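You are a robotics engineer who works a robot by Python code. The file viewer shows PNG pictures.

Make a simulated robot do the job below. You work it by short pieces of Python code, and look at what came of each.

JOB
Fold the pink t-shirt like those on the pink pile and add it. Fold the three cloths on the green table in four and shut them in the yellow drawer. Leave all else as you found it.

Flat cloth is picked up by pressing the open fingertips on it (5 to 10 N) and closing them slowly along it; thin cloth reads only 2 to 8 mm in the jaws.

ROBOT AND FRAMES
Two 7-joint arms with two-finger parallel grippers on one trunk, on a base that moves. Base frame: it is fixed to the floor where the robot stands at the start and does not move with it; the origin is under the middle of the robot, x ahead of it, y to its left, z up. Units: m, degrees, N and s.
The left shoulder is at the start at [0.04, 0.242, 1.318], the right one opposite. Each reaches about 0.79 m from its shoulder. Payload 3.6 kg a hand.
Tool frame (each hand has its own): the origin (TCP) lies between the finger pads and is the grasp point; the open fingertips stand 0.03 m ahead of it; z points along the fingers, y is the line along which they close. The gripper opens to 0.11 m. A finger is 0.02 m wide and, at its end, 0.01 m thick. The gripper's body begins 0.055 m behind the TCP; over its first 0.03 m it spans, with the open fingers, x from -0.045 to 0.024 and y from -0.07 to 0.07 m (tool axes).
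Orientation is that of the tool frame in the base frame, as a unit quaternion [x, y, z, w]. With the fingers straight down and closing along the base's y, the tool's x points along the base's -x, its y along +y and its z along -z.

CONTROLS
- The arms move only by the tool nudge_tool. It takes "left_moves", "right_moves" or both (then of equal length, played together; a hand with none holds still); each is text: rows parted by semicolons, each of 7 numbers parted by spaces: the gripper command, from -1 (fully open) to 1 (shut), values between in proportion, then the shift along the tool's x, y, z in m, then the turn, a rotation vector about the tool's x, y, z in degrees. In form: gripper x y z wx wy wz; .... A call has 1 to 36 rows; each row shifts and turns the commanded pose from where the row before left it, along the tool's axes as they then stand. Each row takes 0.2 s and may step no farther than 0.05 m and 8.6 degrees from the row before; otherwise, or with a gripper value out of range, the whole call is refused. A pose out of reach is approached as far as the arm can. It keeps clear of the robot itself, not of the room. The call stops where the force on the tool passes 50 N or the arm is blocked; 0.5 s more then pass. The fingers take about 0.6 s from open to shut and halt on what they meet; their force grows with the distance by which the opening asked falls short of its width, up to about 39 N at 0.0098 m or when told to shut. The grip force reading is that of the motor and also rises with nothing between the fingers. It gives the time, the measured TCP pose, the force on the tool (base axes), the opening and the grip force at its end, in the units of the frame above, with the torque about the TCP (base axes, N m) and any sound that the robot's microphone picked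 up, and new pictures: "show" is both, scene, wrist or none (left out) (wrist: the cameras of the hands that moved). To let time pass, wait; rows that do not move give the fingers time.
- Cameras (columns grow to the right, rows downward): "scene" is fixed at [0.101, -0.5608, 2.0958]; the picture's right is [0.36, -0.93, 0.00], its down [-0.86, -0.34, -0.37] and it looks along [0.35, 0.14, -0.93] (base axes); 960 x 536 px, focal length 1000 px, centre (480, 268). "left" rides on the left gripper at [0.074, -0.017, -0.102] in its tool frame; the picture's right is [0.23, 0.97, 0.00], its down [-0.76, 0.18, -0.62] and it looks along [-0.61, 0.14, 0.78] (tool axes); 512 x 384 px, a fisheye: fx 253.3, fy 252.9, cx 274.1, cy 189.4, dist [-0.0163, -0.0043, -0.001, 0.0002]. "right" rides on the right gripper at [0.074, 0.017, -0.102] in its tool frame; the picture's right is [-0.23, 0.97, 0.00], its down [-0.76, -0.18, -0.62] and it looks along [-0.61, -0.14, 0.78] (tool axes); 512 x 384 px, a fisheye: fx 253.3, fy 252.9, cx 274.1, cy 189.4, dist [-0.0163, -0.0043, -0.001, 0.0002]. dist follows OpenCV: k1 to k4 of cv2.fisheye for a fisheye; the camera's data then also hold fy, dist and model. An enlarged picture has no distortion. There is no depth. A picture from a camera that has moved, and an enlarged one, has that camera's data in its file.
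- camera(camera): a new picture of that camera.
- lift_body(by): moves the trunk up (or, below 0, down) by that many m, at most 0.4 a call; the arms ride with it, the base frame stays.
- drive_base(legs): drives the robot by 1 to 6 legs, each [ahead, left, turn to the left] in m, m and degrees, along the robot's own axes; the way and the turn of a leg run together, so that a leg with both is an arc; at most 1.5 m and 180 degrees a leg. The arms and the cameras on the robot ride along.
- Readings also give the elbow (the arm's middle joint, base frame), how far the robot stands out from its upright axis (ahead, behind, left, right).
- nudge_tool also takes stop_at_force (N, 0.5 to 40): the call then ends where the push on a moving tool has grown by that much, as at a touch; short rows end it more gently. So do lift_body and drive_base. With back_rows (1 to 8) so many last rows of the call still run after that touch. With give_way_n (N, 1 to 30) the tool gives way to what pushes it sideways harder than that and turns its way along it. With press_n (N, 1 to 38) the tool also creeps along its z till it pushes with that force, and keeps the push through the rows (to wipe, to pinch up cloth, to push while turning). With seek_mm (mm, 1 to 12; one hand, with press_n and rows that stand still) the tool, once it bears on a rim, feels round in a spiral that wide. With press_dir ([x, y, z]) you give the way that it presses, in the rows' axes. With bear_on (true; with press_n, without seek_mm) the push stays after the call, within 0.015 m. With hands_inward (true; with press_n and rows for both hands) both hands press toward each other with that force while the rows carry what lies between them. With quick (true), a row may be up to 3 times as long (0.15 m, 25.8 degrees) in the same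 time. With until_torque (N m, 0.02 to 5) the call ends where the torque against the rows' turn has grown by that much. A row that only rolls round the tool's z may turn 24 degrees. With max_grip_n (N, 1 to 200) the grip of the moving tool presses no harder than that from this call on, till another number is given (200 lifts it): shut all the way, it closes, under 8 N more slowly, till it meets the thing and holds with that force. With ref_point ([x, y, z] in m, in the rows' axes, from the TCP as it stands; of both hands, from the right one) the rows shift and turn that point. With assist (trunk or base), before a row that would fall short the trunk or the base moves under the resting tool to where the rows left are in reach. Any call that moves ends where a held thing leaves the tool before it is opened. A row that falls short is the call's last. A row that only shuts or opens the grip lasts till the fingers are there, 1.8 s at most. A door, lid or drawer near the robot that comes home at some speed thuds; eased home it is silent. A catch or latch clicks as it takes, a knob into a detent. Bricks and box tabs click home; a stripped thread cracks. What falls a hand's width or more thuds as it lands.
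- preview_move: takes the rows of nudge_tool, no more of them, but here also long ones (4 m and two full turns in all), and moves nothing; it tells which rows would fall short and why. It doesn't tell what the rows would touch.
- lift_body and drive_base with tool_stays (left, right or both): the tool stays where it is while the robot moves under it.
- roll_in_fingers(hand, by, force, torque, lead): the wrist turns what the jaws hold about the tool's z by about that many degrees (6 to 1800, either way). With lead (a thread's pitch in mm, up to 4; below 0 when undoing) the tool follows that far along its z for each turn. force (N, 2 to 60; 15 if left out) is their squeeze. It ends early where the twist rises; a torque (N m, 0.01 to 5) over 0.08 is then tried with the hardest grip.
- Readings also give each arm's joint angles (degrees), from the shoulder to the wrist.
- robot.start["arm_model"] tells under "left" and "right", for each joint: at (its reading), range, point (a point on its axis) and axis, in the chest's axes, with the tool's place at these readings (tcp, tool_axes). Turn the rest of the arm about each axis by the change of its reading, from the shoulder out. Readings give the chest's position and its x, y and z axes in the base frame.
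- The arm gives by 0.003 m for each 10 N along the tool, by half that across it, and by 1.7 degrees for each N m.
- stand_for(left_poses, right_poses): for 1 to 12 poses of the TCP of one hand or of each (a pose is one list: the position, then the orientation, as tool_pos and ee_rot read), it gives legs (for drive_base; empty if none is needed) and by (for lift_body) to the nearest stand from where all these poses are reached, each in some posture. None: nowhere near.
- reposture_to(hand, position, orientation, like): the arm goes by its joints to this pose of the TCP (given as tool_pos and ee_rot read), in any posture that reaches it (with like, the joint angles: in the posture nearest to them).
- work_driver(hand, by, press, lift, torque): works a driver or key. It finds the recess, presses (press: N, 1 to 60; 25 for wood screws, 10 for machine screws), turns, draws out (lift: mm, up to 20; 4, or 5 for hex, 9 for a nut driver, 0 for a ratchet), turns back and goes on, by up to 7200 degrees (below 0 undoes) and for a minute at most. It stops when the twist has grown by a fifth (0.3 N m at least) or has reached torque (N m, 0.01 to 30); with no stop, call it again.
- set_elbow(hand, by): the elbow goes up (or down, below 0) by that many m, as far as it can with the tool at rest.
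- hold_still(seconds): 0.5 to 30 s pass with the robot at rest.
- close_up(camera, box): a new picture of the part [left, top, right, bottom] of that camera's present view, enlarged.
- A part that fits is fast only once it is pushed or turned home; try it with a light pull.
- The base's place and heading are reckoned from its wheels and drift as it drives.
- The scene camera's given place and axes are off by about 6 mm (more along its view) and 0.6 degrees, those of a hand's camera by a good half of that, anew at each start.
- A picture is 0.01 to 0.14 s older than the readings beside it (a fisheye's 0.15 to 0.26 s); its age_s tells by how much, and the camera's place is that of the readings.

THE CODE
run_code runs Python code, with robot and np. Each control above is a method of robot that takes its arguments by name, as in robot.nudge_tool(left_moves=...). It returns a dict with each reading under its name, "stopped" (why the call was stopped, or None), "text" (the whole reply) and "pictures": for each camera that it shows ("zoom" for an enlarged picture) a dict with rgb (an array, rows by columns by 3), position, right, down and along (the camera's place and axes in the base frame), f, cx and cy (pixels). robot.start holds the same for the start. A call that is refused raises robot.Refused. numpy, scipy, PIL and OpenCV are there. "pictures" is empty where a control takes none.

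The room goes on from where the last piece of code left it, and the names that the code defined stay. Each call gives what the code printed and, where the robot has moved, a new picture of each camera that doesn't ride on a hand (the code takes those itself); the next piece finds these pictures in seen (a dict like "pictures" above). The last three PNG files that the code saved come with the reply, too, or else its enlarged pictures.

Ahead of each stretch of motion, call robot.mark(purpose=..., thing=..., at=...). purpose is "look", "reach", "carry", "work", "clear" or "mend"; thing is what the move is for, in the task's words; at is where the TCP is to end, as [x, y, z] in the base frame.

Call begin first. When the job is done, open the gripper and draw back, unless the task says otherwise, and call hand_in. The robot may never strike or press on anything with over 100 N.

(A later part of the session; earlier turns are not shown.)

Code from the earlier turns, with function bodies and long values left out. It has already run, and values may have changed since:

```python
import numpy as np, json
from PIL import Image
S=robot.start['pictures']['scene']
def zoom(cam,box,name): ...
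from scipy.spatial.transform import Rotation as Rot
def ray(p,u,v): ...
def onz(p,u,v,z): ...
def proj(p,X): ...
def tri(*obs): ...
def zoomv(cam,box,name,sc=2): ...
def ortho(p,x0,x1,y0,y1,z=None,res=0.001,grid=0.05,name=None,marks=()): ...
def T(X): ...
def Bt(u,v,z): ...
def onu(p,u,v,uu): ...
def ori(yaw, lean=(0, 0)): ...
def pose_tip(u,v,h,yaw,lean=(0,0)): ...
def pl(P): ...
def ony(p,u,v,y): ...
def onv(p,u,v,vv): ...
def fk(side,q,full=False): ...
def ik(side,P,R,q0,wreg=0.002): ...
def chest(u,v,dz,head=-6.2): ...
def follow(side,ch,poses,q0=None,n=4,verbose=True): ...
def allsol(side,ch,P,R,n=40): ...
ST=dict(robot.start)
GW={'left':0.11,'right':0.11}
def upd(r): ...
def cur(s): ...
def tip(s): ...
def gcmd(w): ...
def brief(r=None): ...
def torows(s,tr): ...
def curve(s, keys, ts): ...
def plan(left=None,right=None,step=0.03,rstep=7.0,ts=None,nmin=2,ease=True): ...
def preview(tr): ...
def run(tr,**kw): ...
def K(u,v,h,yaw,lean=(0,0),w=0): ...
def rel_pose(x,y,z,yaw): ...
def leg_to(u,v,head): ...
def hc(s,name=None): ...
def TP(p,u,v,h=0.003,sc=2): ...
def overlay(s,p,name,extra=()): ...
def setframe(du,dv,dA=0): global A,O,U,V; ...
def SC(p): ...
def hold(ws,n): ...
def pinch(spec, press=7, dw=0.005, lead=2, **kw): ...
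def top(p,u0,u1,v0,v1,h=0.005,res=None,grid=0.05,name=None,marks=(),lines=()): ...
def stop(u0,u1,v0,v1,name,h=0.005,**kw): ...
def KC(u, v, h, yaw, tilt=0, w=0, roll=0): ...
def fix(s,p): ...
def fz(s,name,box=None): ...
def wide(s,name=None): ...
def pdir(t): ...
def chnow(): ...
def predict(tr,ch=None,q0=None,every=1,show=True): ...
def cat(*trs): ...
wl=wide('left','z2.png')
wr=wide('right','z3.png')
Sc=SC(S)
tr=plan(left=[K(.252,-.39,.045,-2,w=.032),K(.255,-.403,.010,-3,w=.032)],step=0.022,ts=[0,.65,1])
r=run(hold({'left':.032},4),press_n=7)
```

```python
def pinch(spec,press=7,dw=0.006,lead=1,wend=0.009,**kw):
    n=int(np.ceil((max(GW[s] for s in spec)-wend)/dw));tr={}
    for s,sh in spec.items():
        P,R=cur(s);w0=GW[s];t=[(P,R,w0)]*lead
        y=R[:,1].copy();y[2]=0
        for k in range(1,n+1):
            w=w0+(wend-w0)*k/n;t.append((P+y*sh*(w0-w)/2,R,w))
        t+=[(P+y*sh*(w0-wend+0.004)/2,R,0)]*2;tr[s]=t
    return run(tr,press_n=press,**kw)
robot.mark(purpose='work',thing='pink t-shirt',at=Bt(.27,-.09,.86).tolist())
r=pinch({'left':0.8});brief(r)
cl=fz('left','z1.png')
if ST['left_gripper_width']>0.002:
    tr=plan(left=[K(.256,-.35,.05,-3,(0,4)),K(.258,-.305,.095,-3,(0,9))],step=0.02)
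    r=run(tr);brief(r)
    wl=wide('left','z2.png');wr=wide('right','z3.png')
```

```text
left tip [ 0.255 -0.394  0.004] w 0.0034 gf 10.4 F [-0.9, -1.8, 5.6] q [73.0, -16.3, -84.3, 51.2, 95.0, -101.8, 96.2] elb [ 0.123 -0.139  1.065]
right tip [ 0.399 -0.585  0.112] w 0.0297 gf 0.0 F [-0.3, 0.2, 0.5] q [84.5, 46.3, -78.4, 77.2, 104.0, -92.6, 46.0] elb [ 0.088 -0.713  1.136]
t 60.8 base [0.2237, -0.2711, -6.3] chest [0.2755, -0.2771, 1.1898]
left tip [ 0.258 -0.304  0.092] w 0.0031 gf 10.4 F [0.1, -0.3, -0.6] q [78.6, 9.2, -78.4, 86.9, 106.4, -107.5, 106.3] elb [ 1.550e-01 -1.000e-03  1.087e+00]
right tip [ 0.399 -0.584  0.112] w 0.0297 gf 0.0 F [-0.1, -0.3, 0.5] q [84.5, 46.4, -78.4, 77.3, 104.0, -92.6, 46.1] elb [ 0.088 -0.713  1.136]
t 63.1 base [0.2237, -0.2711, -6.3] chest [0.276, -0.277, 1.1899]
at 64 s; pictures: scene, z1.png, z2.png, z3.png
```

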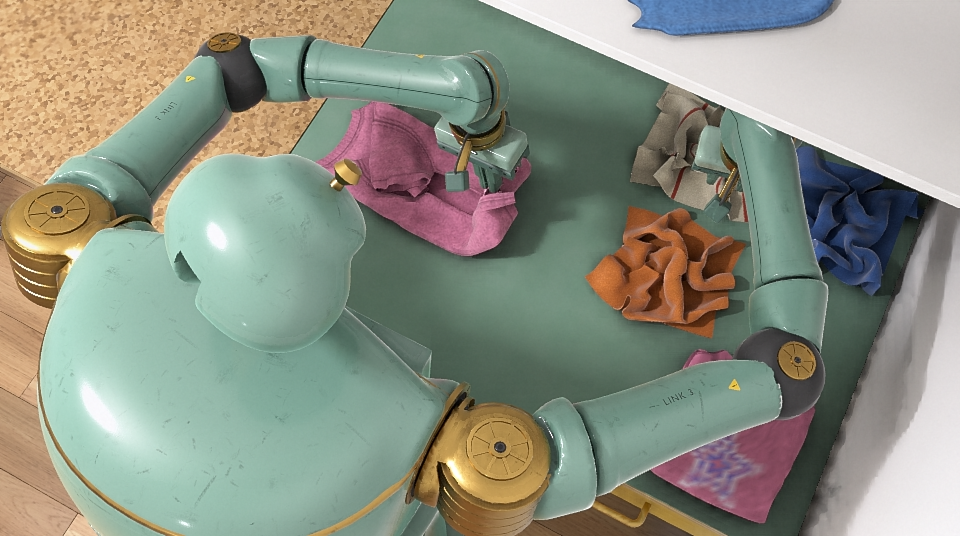

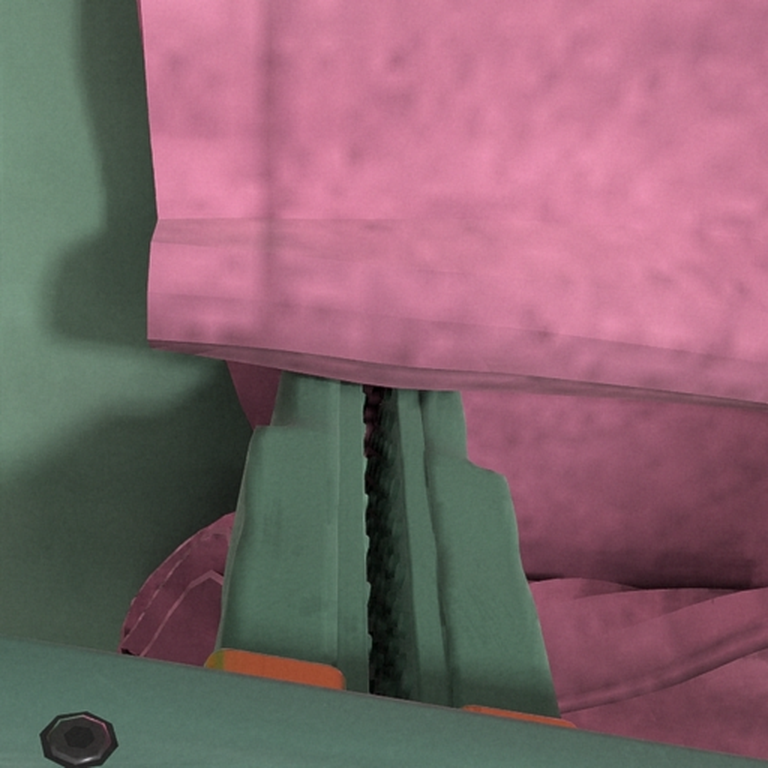

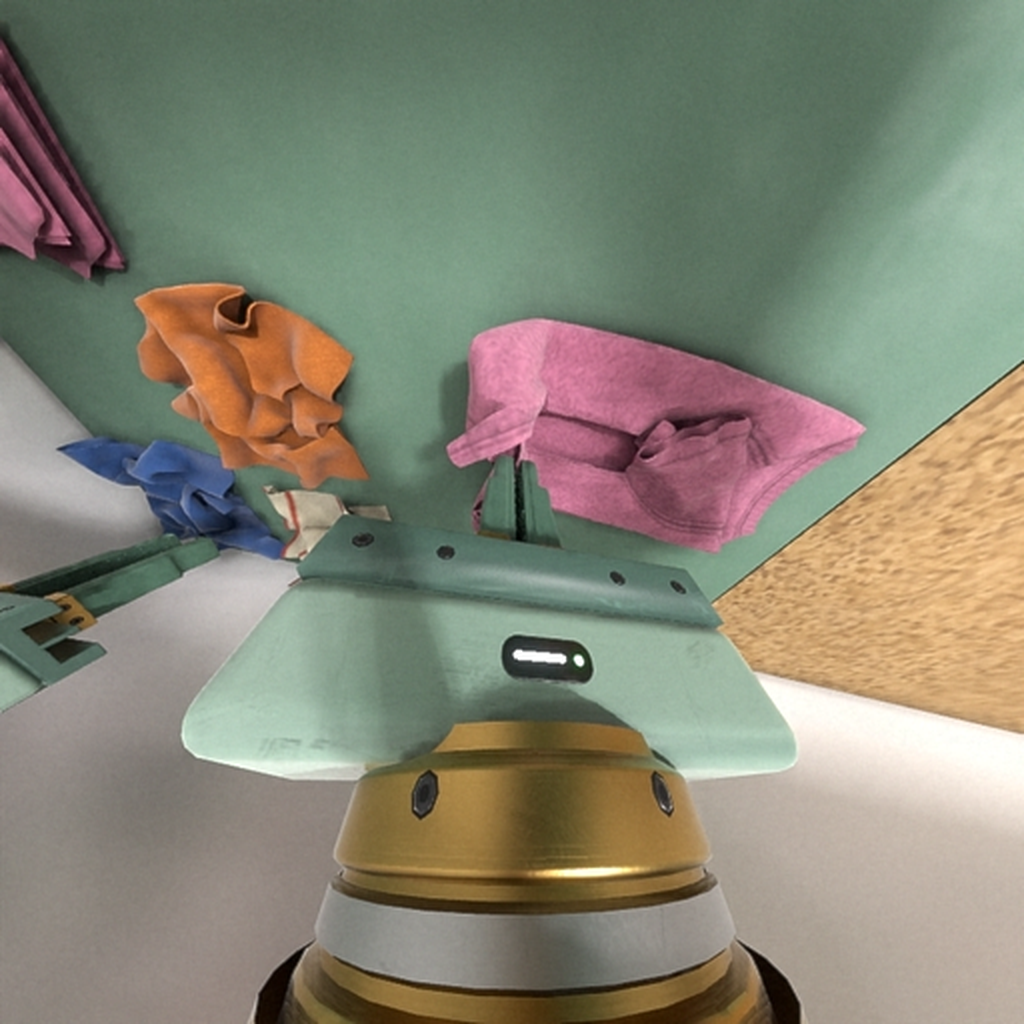

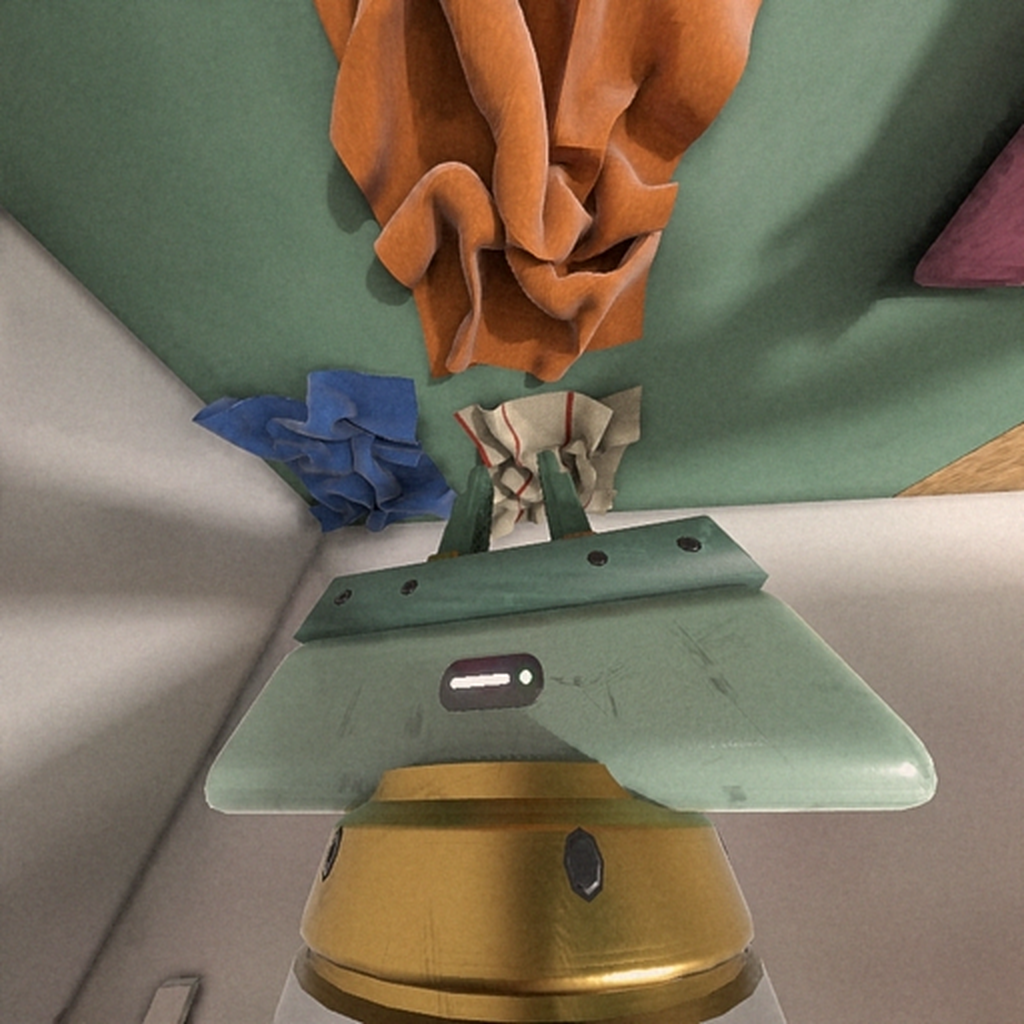

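```python
p=robot.close_up(camera='scene',box=[400,120,580,270])['pictures']['zoom'];Image.fromarray(p['rgb']).save('z1.png')
fz('left','z2.png',[170,10,340,230])
```

```text
at 67 s; pictures: z1.png, z2.png
```

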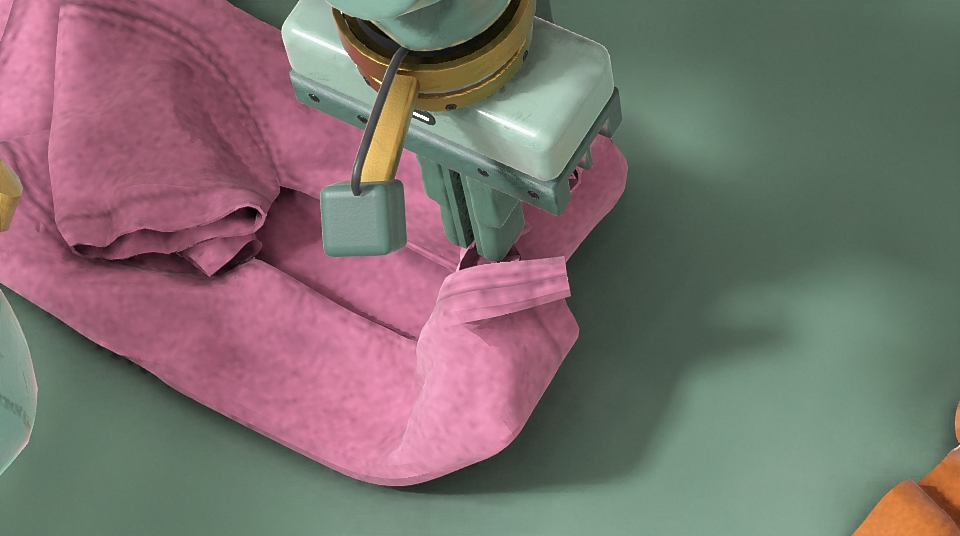

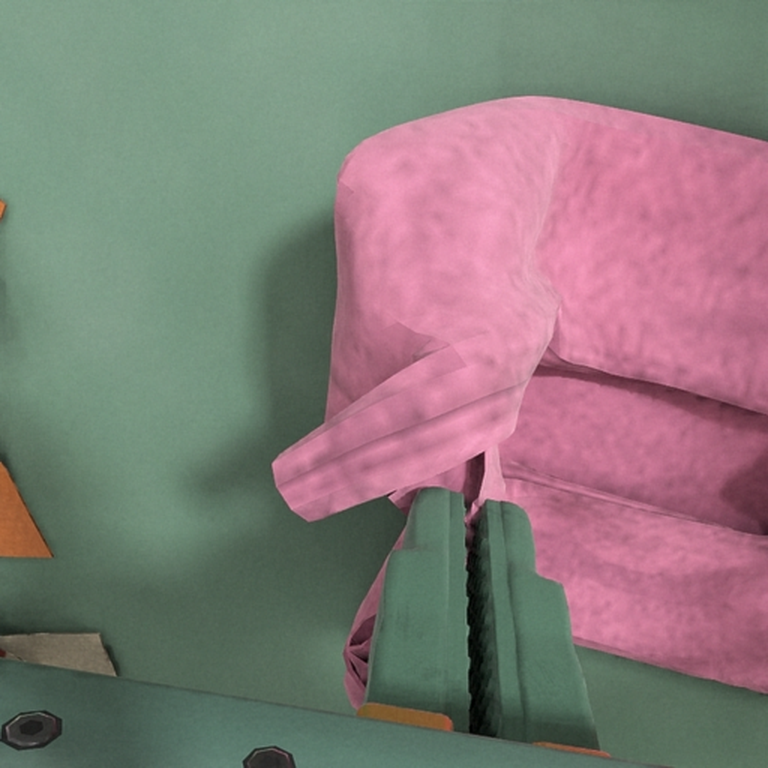

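```python
tr=plan(left=[K(.261,-.245,.128,-3,(0,15)),K(.265,-.175,.105,-3,(0,23)),K(.269,-.11,.048,-3,(0,30))],step=0.02)
predict(tr);r=run(tr);brief(r)
stop(0.1,0.45,-0.35,0.02,'z1.png',h=.012)
wl=wide('left','z2.png')
```

```text
left end q [ 55.  45. -56.  98. 109. -87.  63.] maxerr [0. 0.] elbow v min 0.006 z 1.03..1.09 u max 0.15 end elbow [0.042 0.18  1.034] wrist end [ 0.269 -0.     1.04 ] z max 1.14
left tip [ 0.268 -0.111  0.046] w 0.0031 gf 9.9 F [-0.2, -0.5, -0.5] q [54.3, 44.9, -56.3, 98.3, 108.6, -86.9, 63.0] elb [0.041 0.181 1.034]
right tip [ 0.399 -0.584  0.112] w 0.0297 gf 0.0 F [-0.3, -0.1, 0.4] q [84.4, 46.3, -78.4, 77.2, 104.0, -92.6, 46.0] elb [ 0.088 -0.713  1.137]
t 73.2 base [0.2237, -0.2711, -6.3] chest [0.2758, -0.2769, 1.1904]
at 74 s; pictures: scene, z1.png, z2.png
```

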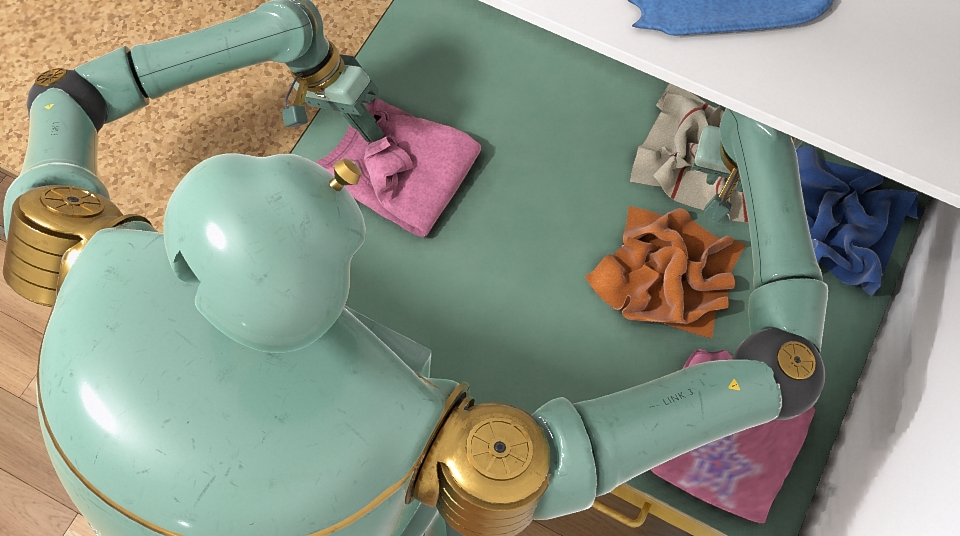

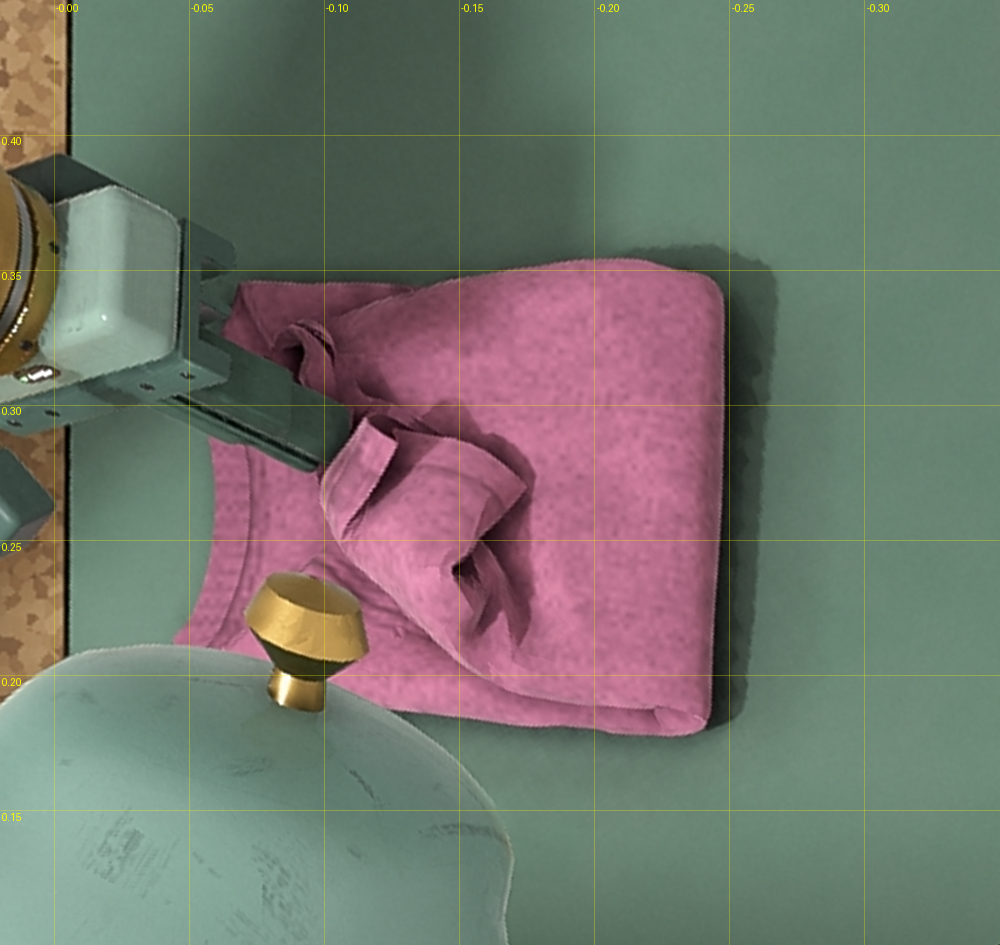

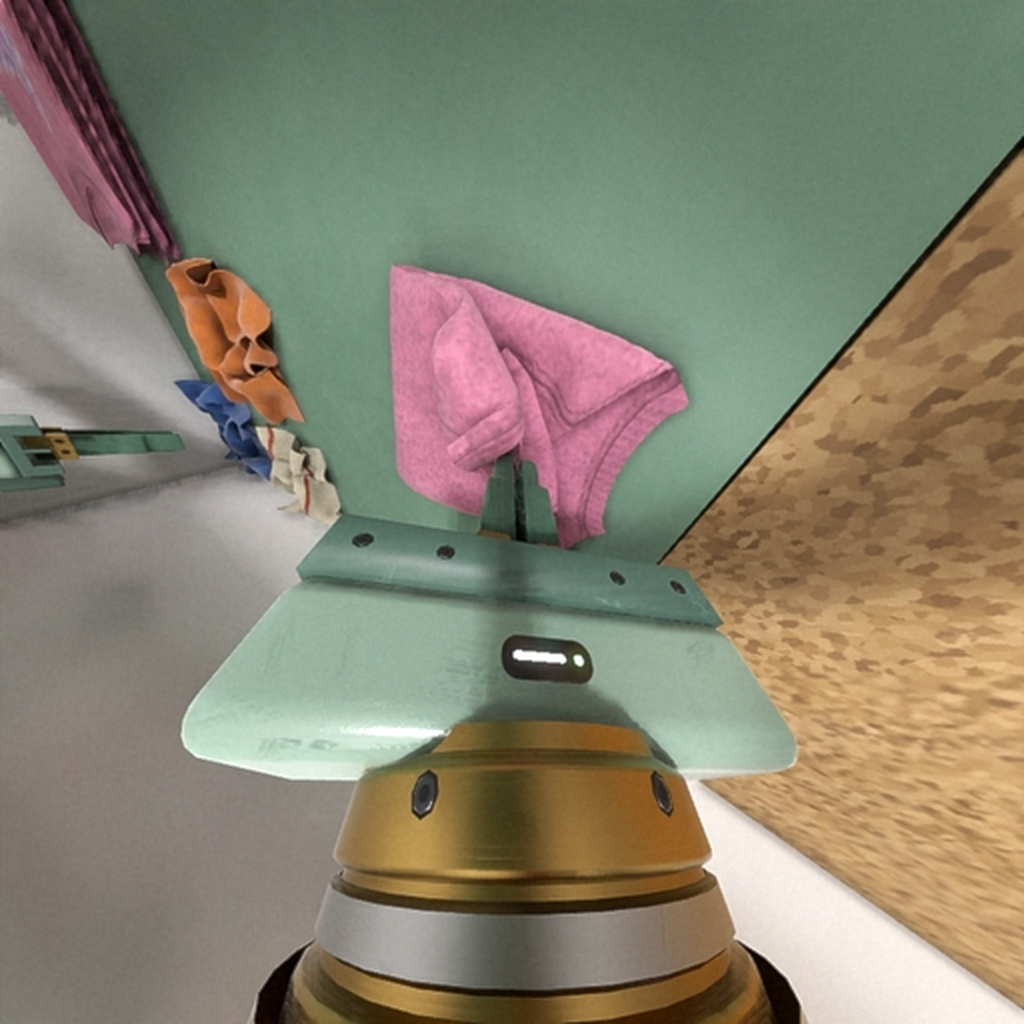

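```python
r=run(plan(left=[K(.267,-.086,.042,-3,(0,32))],step=0.012))
robot.mark(purpose='clear',thing='pink t-shirt',at=Bt(.26,-.06,.93).tolist())
tr=plan(left=[K(.267,-.074,.043,-3,(0,30),w=.02),K(.262,-.045,.047,-3,(0,22),w=.03),K(.26,-.05,.10,-3,(0,10),w=.05)],step=0.015,rstep=5)
r=run(tr);brief(r)
stop(0.1,0.45,-0.35,0.02,'z1.png',h=.015)
wl=wide('left','z2.png')
```

```text
left tip [ 0.26 -0.05  0.1 ] w 0.051 gf 0.1 F [0.1, -0.1, -0.4] q [69.6, 49.3, -65.2, 106.2, 113.8, -108.5, 83.9] elb [0.061 0.197 1.091]
right tip [ 0.399 -0.584  0.112] w 0.0297 gf 0.1 F [0.2, -0.2, 0.3] q [84.4, 46.3, -78.4, 77.2, 104.0, -92.6, 46.0] elb [ 0.088 -0.713  1.137]
t 80.2 base [0.2237, -0.2711, -6.3] chest [0.2758, -0.277, 1.1904]
at 80 s; pictures: scene, z1.png, z2.png
```

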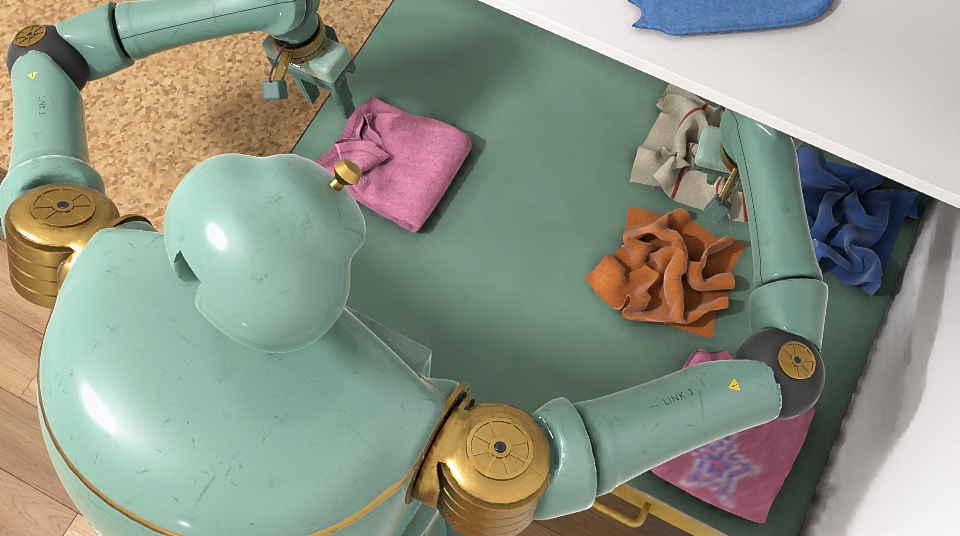

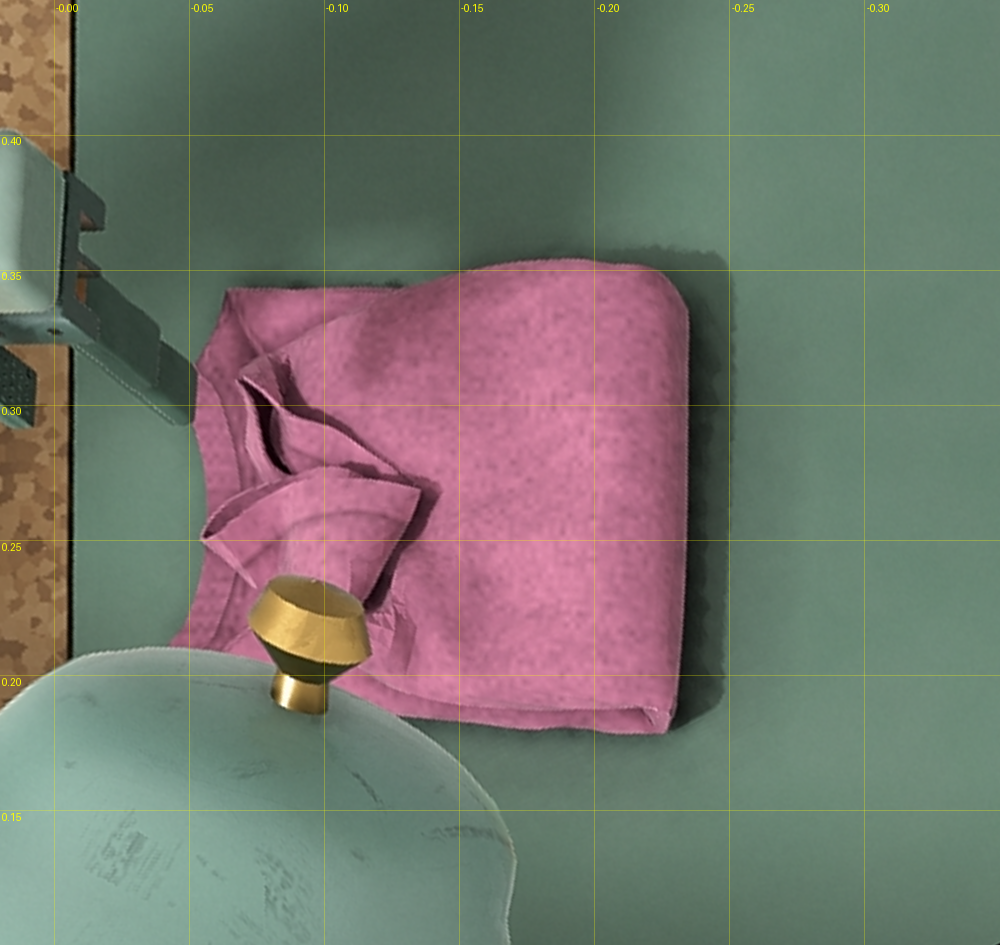

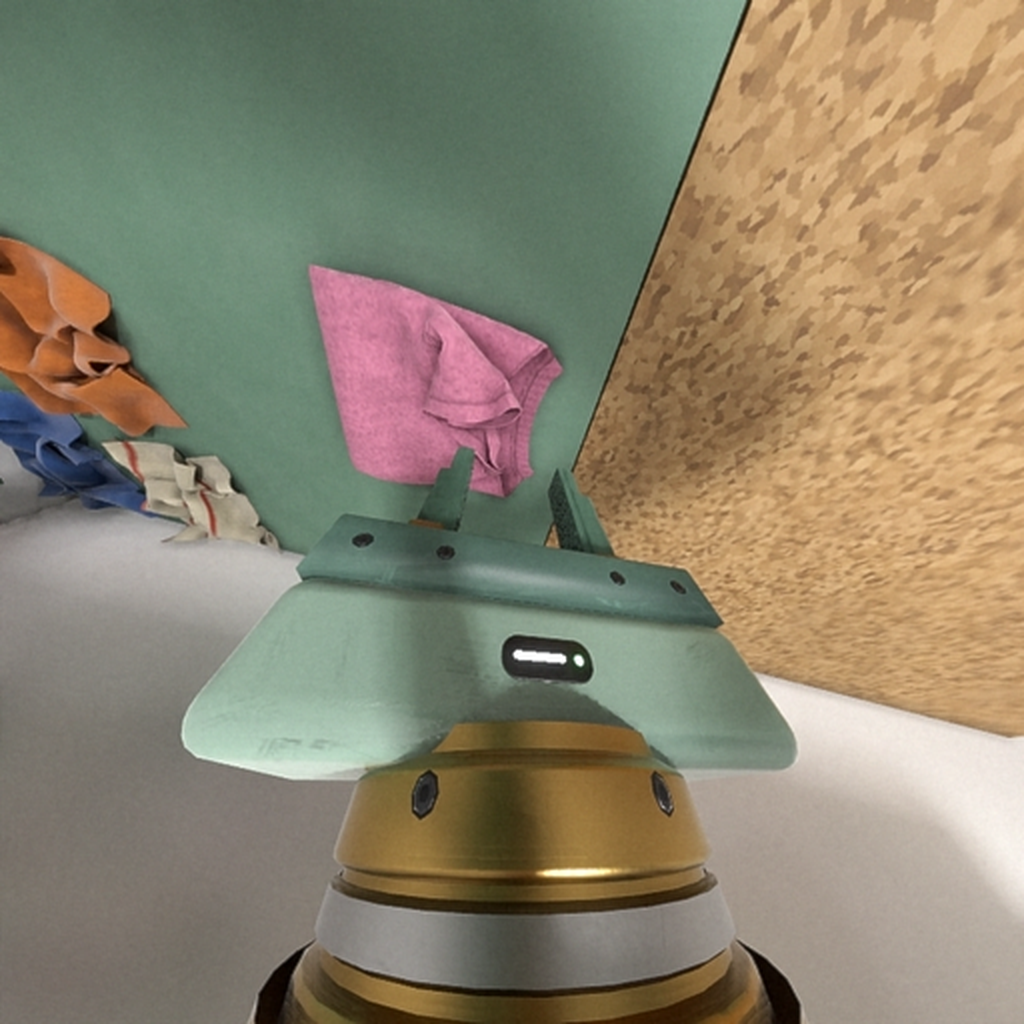

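```python
Cb=Rot.from_euler('y',8.3,degrees=True).as_matrix()
def chest2(u,v,head=-6.2,dz=0):
    Rz=Rot.from_euler('z',head,degrees=True).as_matrix()
    k=-dz/0.13
    return Bt(u,v,0)+Rz@np.array([0.052+0.032*k,0,1.19+dz]),Rz@Rot.from_euler('y',8.3+5.1*k,degrees=True).as_matrix()
print(T([*ST['robot x, y, heading'][:2],0]))
ql=follow('left',chest2(-.31,-.27),[pose_tip(.265,-.19,.07,-90),pose_tip(.265,-.19,.01,-90),pose_tip(.14,-.30,.01,-135),pose_tip(.005,-.37,.01,-179)],q0=ST['left_joint angles'])
for y0,y1 in((90,-90),(-90,90)):
    print('yaw',y0,y1)
    q=follow('right',chest2(-.46,-.2),[pose_tip(0.1,-.5,.11,12,(-12,0)),pose_tip(-.07,-.37,.03,y0,(-65,0)),pose_tip(0,-.37,0.005,y0,(-65,0)),pose_tip(.07,-.37,.12,y0,(-40,0)),pose_tip(.1,-.40,.23,y0,(-12,0)),pose_tip(.1,-.45,.25,0,(-12,0)),pose_tip(.1,-.5,.25,y1,(-12,0))],q0=ST['right_joint angles'],n=6)
    q=follow('right',chest2(-.40,-.28),[pose_tip(.22,-.727,.21,y1,(-22,0)),pose_tip(.14,-.727,.12,y1,(-42,0)),pose_tip(.05,-.727,.055,y1,(-65,0)),pose_tip(0,-.727,.06,y1,(-65,0))],q0=q,n=6)
```

```text
[-0.213 -0.265  0.   ]
left [  75.   11.  -67.   65.  101. -118.   -3.] err 0.000 0.0 elbow [0.052 0.005 1.075] wrist [ 0.265 -0.19   1.091]
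left [  70.    9.  -67.   59.   92. -109.  -11.] err 0.000 0.0 elbow [ 0.042 -0.006  1.05 ] wrist [ 0.265 -0.19   1.031]
left [  65.    4.  -76.   82.   95. -117.  -24.] err 0.000 0.0 elbow [ 0.028 -0.033  1.023] wrist [ 0.14  -0.3    1.031]
left [  61.   -5.  -86.   95.   96. -123.  -41.] err 0.000 0.0 elbow [ 0.009 -0.082  1.003] wrist [ 0.005 -0.37   1.031]
yaw 90 -90
right [ 84.  52. -81.  94. 102. -95.  59.] err 0.000 0.0 elbow [-0.18 -0.67  1.14] wrist [ 0.054 -0.5    1.126]
right [  60.   42. -121.  132.   10. -122.   63.] err 0.000 0.0 elbow [-0.202 -0.633  1.024] wrist [-0.269 -0.37   0.924]
right [  69.   39. -122.  120.   10. -107.   62.] err 0.000 0.0 elbow [-0.172 -0.618  1.046] wrist [-0.199 -0.37   0.899]
right [  99.   43. -111.  123.   61.  -84.   29.] err 0.000 0.0 elbow [-0.143 -0.636  1.18 ] wrist [-0.071 -0.37   1.09 ]
right [ 115.   39. -103.   95.  122.  -96.   -6.] err 0.000 0.0 elbow [-0.138 -0.616  1.256] wrist [ 0.054 -0.4    1.246]
right [ 128.   43. -118.   95.  127.  -87.   73.] err 0.000 0.0 elbow [-0.167 -0.634  1.297] wrist [ 0.054 -0.45   1.266]
right [ 139.   43. -136.   94.  133.  -76.  149.] err 0.000 0.0 elbow [-0.191 -0.639  1.33 ] wrist [ 0.054 -0.5    1.266]
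right [ 128.   54. -133.   76.  124.  -65.  123.] err 0.000 0.0 elbow [-0.145 -0.762  1.269] wrist [ 0.138 -0.727  1.215]
right [ 123.   80. -138.  109.   62.  -39.  152.] err 0.000 0.0 elbow [-0.254 -0.826  1.198] wrist [-0.007 -0.727  1.084]
right [ 118.  106. -145.  120.    5.  -20.  170.] err 0.030 9.4 elbow [-0.387 -0.826  1.141] wrist [-0.146 -0.752  0.999]
right [ 116.  118. -145.  126.   -5.  -18.  170.] err 0.022 6.1 elbow [-0.445 -0.806  1.125] wrist [-0.197 -0.745  0.988]
yaw -90 90
right [ 84.  52. -81.  94. 102. -95.  59.] err 0.000 0.0 elbow [-0.18 -0.67  1.14] wrist [ 0.054 -0.5    1.126]
right [-13.  30. -38. 132. -27. -66. 170.] err 0.000 0.0 elbow [-0.467 -0.581  0.918] wrist [-0.269 -0.37   0.924]
right [ -1.  27. -38. 120. -21. -62. 168.] err 0.000 0.0 elbow [-0.411 -0.567  0.901] wrist [-0.199 -0.37   0.899]
right [  27.    8.  -20.  123.   43. -124.  154.] err 0.000 0.0 elbow [-0.265 -0.473  0.901] wrist [-0.071 -0.37   1.09 ]
right [  58.  -21.   13.   95.   41. -162.  145.] err 0.035 9.3 elbow [-0.147 -0.336  1.019] wrist [ 0.055 -0.395  1.218]
right [  67.  -21.   25.   92.   31. -162.   42.] err 0.038 7.3 elbow [-0.123 -0.341  1.055] wrist [ 0.067 -0.45   1.245]
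right [  75.  -21.   40.   89.   20. -162.  -61.] err 0.023 2.2 elbow [-0.105 -0.347  1.092] wrist [ 0.069 -0.507  1.259]
right [  71.    3.   37.   76.   33. -142.  -74.] err 0.000 0.0 elbow [-0.042 -0.557  1.065] wrist [ 0.138 -0.727  1.215]
right [  41.   -4.   46.  109.   47. -124.  -92.] err 0.000 0.0 elbow [-0.143 -0.52   0.935] wrist [-0.007 -0.727  1.085]
right [  18.  -15.   63.  117.   71.  -95. -126.] err 0.000 0.0 elbow [-0.261 -0.468  0.886] wrist [-0.149 -0.727  0.949]
right [  12.  -15.   66.  123.   80.  -99. -123.] err 0.000 0.0 elbow [-0.298 -0.465  0.881] wrist [-0.199 -0.727  0.954]
at 80 s; pictures: none, as the robot has not moved
```

```python
np.set_printoptions(suppress=True,linewidth=170)
for y0,y1 in((90,-90),(-90,90)):
  for dz in (0.13,):
    print('yaw',y0,y1,dz)
    q=follow('right',chest2(-.44,-.2,dz=dz),[pose_tip(0.15,-.5,.24,12,(-12,0)),pose_tip(-.07,-.37,.03,y0,(-62,0)),pose_tip(0,-.37,0.005,y0,(-62,0)),pose_tip(.07,-.37,.12,y0,(-40,0)),pose_tip(.08,-.42,.23,y0,(-15,0)),pose_tip(.08,-.48,.25,0,(-15,0)),pose_tip(.08,-.55,.25,y1,(-15,0))],q0=ST['right_joint angles'],n=6)
    q=follow('right',chest2(-.36,-.25,dz=dz),[pose_tip(.22,-.727,.21,y1,(-22,0)),pose_tip(.14,-.727,.12,y1,(-42,0)),pose_tip(.05,-.727,.055,y1,(-60,0)),pose_tip(0,-.727,.06,y1,(-60,0))],q0=q,n=6)
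```

```text
yaw 90 -90 0.13
right [ 81.  42. -82.  75. 103. -93.  49.] err 0.000 0.0 elbow [-0.154 -0.629  1.271] wrist [ 0.104 -0.5    1.256]
right [  45.   35. -119.  104.   -3. -102.   65.] err 0.000 0.0 elbow [-0.231 -0.599  1.108] wrist [-0.264 -0.37   0.934]
right [  50.   29. -121.   90.   -3.  -88.   64.] err 0.000 0.0 elbow [-0.202 -0.573  1.116] wrist [-0.194 -0.37   0.909]
right [  80.   36. -118.  106.   40.  -72.   33.] err 0.000 0.0 elbow [-0.144 -0.604  1.243] wrist [-0.071 -0.37   1.09 ]
right [ 101.   42. -114.  100.   99.  -74.   -7.] err 0.000 0.0 elbow [-0.151 -0.63   1.34 ] wrist [ 0.023 -0.42   1.244]
right [ 107.   49. -120.  101.  103.  -71.   73.] err 0.000 0.0 elbow [-0.181 -0.661  1.36 ] wrist [ 0.023 -0.48   1.264]
right [ 112.   56. -127.   97.  106.  -66.  149.] err 0.000 0.0 elbow [-0.21  -0.686  1.367] wrist [ 0.023 -0.55   1.264]
right [  99.   57. -121.   70.  112.  -53.  116.] err 0.000 0.0 elbow [-0.131 -0.741  1.323] wrist [ 0.138 -0.727  1.215]
right [  70.   75. -107.   93.   33.  -22.  164.] err 0.000 0.0 elbow [-0.223 -0.785  1.269] wrist [-0.007 -0.727  1.084]
right [-23.  49.  -5.  91. -21.  -5. 163.] err 0.000 0.0 elbow [-0.385 -0.726  1.121] wrist [-0.141 -0.727  0.966]
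right [-35.  45.   5.  97. -24.  -2. 161.] err 0.000 0.0 elbow [-0.432 -0.715  1.13 ] wrist [-0.191 -0.727  0.971]
yaw -90 90 0.13
right [ 81.  42. -82.  75. 103. -93.  49.] err 0.000 0.0 elbow [-0.154 -0.629  1.271] wrist [ 0.104 -0.5    1.256]
right [-20.  16. -28. 104. -47. -38. 170.] err 0.000 0.0 elbow [-0.498 -0.512  1.03 ] wrist [-0.264 -0.37   0.934]
right [ -8.  13. -29.  90. -45. -34. 169.] err 0.000 0.0 elbow [-0.432 -0.498  1.013] wrist [-0.194 -0.37   0.909]
right [ 13.  13. -25. 106.  24. -88. 145.] err 0.000 0.0 elbow [-0.321 -0.5    1.022] wrist [-0.071 -0.37   1.09 ]
right [  36.   -9.    4.  100.   58. -158.  152.] err 0.000 0.0 elbow [-0.21  -0.395  1.074] wrist [ 0.023 -0.42   1.244]
right [  41.  -12.   19.  100.   52. -162.   49.] err 0.000 0.0 elbow [-0.191 -0.385  1.093] wrist [ 0.023 -0.48   1.264]
right [  43.   -5.   25.   97.   57. -162.  -46.] err 0.000 0.0 elbow [-0.18  -0.429  1.097] wrist [ 0.023 -0.55   1.264]
right [  44.   21.   17.   70.   52. -116.  -74.] err 0.000 0.0 elbow [-0.11 -0.61  1.12] wrist [ 0.138 -0.727  1.215]
right [ 11.  15.  29.  93.  53. -83. -95.] err 0.000 0.0 elbow [-0.254 -0.587  1.028] wrist [-0.007 -0.727  1.085]
right [  -8.    6.   39.   91.   76.  -52. -138.] err 0.000 0.0 elbow [-0.36  -0.545  1.013] wrist [-0.141 -0.727  0.966]
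right [ -16.    5.   42.   97.   82.  -54. -140.] err 0.000 0.0 elbow [-0.403 -0.536  1.02 ] wrist [-0.191 -0.727  0.971]
at 80 s; pictures: none, as the robot has not moved
```

```python
st=(-.30,-.195)
q0=follow('right',chest2(*st),[pose_tip(.31,-.51,.11,12,(-12,0)),pose_tip(.265,-.19,.07,90),pose_tip(.265,-.19,.01,90),pose_tip(.14,-.33,.01,45),pose_tip(.005,-.46,.01,0),pose_tip(0,-.46,.04,0)],q0=ST['right_joint angles'])
for y0,y1 in((90,-90),(-90,90)):
  for dz in (0.0,0.12,):
    print('yaw',y0,y1,dz)
    q=follow('right',chest2(*st,dz=dz),[pose_tip(0,-.46,.04+dz,0),pose_tip(-.06,-.46,.03,y0,(-60,0)),pose_tip(0,-.46,0.005,y0,(-60,0)),pose_tip(.07,-.46,.12,y0,(-38,0)),pose_tip(.11,-.49,.23,y0,(-15,0)),pose_tip(.14,-.56,.255,0,(-15,0)),pose_tip(.18,-.65,.255,y1,(-15,0)),pose_tip(.22,-.727,.21,y1,(-22,0)),pose_tip(.14,-.727,.12,y1,(-38,0)),pose_tip(.05,-.727,.06,y1,(-52,0)),pose_tip(0,-.727,.075,y1,(-52,0))],q0=q0,n=6)
```

```text
right [ 85.  46. -80.  78. 102. -94.  49.] err 0.000 0.0 elbow [ 0.005 -0.639  1.137] wrist [ 0.264 -0.51   1.126]
right [  83.   -0.  -82.   55.  107. -106.   -2.] err 0.000 0.0 elbow [ 0.074 -0.406  1.112] wrist [ 0.265 -0.19   1.091]
right [ 78.  -3. -84.  47. 100. -98. -10.] err 0.000 0.0 elbow [ 0.063 -0.391  1.083] wrist [ 0.265 -0.19   1.031]
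right [ 77.  35. -92. 104.  99. -97.  56.] err 0.000 0.0 elbow [ 0.026 -0.59   1.088] wrist [ 0.14  -0.33   1.031]
right [ 70.  68. -96. 135.  85. -90.  99.] err 0.000 0.0 elbow [-0.103 -0.715  1.117] wrist [ 0.005 -0.46   1.031]
right [ 74.  70. -95. 140.  91. -94. 101.] err 0.000 0.0 elbow [-0.107 -0.72   1.13 ] wrist [ 0.    -0.46   1.061]
yaw 90 -90 0.0
right [ 74.  70. -95. 140.  91. -94. 101.] err 0.000 0.0 elbow [-0.107 -0.72   1.13 ] wrist [ 0.    -0.46   1.061]
right [ -61.  -10.   10.  142.   57.  -21. -136.] err 0.002 0.4 elbow [-0.508 -0.39   1.053] wrist [-0.251 -0.46   0.938]
right [ -45.  -16.   14.  137.   50.  -35. -127.] err 0.000 0.0 elbow [-0.452 -0.356  0.983] wrist [-0.191 -0.46   0.916]
right [   9.    1.    9.  142.   71. -150.  -32.] err 0.048 8.2 elbow [-0.194 -0.449  0.876] wrist [-0.    -0.476  1.09 ]
right [  55.   56.  -25.  133.  145. -159.   36.] err 0.000 0.0 elbow [-0.078 -0.69   1.081] wrist [ 0.053 -0.49   1.244]
right [  61.   69.  -29.  121.  133. -137.   94.] err 0.000 0.0 elbow [-0.113 -0.722  1.131] wrist [ 0.083 -0.56   1.269]
right [  66.   74.  -36.  103.  124. -125.  156.] err 0.000 0.0 elbow [-0.129 -0.732  1.153] wrist [ 0.123 -0.65   1.269]
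right [  53.   74.  -28.   89.  108. -103.  129.] err 0.000 0.0 elbow [-0.141 -0.733  1.136] wrist [ 0.138 -0.727  1.215]
right [ 37. 105. -58. 112.  81. -25. 122.] err 0.000 0.0 elbow [-0.242 -0.744  1.245] wrist [ 0.005 -0.727  1.094]
right [  99.  118. -130.  117.   21.   -6.  145.] err 0.000 0.0 elbow [-0.356 -0.722  1.168] wrist [-0.123 -0.727  0.996]
right [  90.  126. -125.  122.   19.   -1.  142.] err 0.000 0.0 elbow [-0.395 -0.702  1.195] wrist [-0.173 -0.727  1.011]
yaw 90 -90 0.12
right [ 73.  67. -96. 134.  94. -93.  98.] err 0.000 0.0 elbow [-0.121 -0.713  1.253] wrist [ 0.    -0.46   1.181]
right [  46.   45. -144.  116.   -4. -123.   89.] err 0.000 0.0 elbow [-0.117 -0.643  1.121] wrist [-0.25  -0.46   0.941]
right [  53.   40. -145.  108.   -2. -112.   88.] err 0.000 0.0 elbow [-0.084 -0.625  1.129] wrist [-0.19  -0.46   0.916]
right [  92.   55. -145.  134.   23.  -77.   49.] err 0.000 0.0 elbow [-0.066 -0.682  1.28 ] wrist [-0.065 -0.46   1.094]
right [ 127.   58. -144.  127.   90.  -63.   -4.] err 0.000 0.0 elbow [-0.095 -0.693  1.388] wrist [ 0.053 -0.49   1.244]
right [ 132.   67. -145.  117.  101.  -66.   66.] err 0.000 0.0 elbow [-0.135 -0.716  1.377] wrist [ 0.083 -0.56   1.269]
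right [ 130.   68. -145.   98.  112.  -64.  132.] err 0.000 0.0 elbow [-0.14  -0.721  1.368] wrist [ 0.123 -0.65   1.269]
right [ 115.   68. -140.   79.  115.  -48.  108.] err 0.000 0.0 elbow [-0.124 -0.718  1.339] wrist [ 0.138 -0.727  1.215]
right [  98.   84. -138.   96.   50.  -15.  142.] err 0.000 0.0 elbow [-0.207 -0.745  1.292] wrist [ 0.005 -0.727  1.094]
right [-42.  61.   6.  95.  -8.  -2. 160.] err 0.000 0.0 elbow [-0.344 -0.71   1.183] wrist [-0.123 -0.727  0.996]
right [-57.  56.  19. 102. -10.   1. 158.] err 0.000 0.0 elbow [-0.39  -0.7    1.202] wrist [-0.173 -0.727  1.011]
yaw -90 90 0.0
right [ 74.  70. -95. 140.  91. -94. 101.] err 0.000 0.0 elbow [-0.107 -0.72   1.13 ] wrist [ 0.    -0.46   1.061]
right [-58. -21.  16. 142.  73. -33.  31.] err 0.002 0.4 elbow [-0.488 -0.332  1.045] wrist [-0.251 -0.46   0.938]
right [-43. -21.  17. 137.  56. -39.  46.] err 0.000 0.0 elbow [-0.442 -0.333  0.983] wrist [-0.191 -0.46   0.916]
right [   9.    1.    9.  142.   71. -150.  148.] err 0.048 8.2 elbow [-0.194 -0.449  0.876] wrist [-0.    -0.476  1.09 ]
right [ 157.   64. -145.  132.  118.  -79.  170.] err 0.002 1.5 elbow [-0.128 -0.708  1.307] wrist [ 0.057 -0.495  1.245]
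right [ 153.   74. -135.  121.  123.  -94.   71.] err 0.000 0.0 elbow [-0.15  -0.731  1.261] wrist [ 0.083 -0.56   1.269]
right [ 143.   77. -127.  103.  124.  -97.  -37.] err 0.000 0.0 elbow [-0.152 -0.736  1.239] wrist [ 0.123 -0.65   1.269]
right [ 134.   79. -127.   89.  115.  -78.  -59.] err 0.000 0.0 elbow [-0.151 -0.738  1.221] wrist [ 0.138 -0.727  1.215]
right [ 132.  108. -132.  112.   85.  -55.  -64.] err 0.000 0.0 elbow [-0.283 -0.739  1.128] wrist [ 0.005 -0.727  1.094]
right [ 127.  135. -137.  117.   79.  -31.  -95.] err 0.000 0.0 elbow [-0.398 -0.672  1.07 ] wrist [-0.123 -0.727  0.996]
right [ 118.  142. -130.  122.   90.  -30. -108.] err 0.000 0.0 elbow [-0.44  -0.648  1.093] wrist [-0.173 -0.727  1.011]
yaw -90 90 0.12
right [ 73.  67. -96. 134.  94. -93.  98.] err 0.000 0.0 elbow [-0.121 -0.713  1.253] wrist [ 0.    -0.46   1.181]
right [-50.  10.  -3. 116. -68.  -8. 170.] err 0.000 0.0 elbow [-0.488 -0.49   1.103] wrist [-0.251 -0.46   0.941]
right [-37.  17. -10. 108. -55. -17. 168.] err 0.000 0.0 elbow [-0.432 -0.524  1.063] wrist [-0.191 -0.46   0.916]
right [-13.  39. -17. 134.  31. -85. 154.] err 0.000 0.0 elbow [-0.301 -0.625  1.062] wrist [-0.065 -0.46   1.094]
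right [ 128.   59. -145.  125.   94.  -61.  170.] err 0.004 2.5 elbow [-0.099 -0.695  1.388] wrist [ 0.06  -0.499  1.245]
right [ 130.   68. -141.  117.  101.  -68.   66.] err 0.000 0.0 elbow [-0.137 -0.719  1.37 ] wrist [ 0.083 -0.56   1.269]
right [ 122.   72. -133.   98.  110.  -70.  -46.] err 0.000 0.0 elbow [-0.144 -0.726  1.348] wrist [ 0.123 -0.65   1.269]
right [ 110.   70. -131.   79.  112.  -52.  -70.] err 0.000 0.0 elbow [-0.13  -0.722  1.326] wrist [ 0.138 -0.727  1.215]
right [  93.   85. -131.   96.   52.  -15.  -40.] err 0.000 0.0 elbow [-0.209 -0.745  1.289] wrist [ 0.005 -0.727  1.094]
right [  55.   85. -121.   95.  -63.  -38.   82.] err 0.000 0.0 elbow [-0.227 -0.745  1.266] wrist [-0.123 -0.727  0.997]
right [  53.   92. -123.  102.  -66.  -42.   84.] err 0.000 0.0 elbow [-0.257 -0.749  1.288] wrist [-0.173 -0.727  1.012]
at 80 s; pictures: none, as the robot has not moved
```

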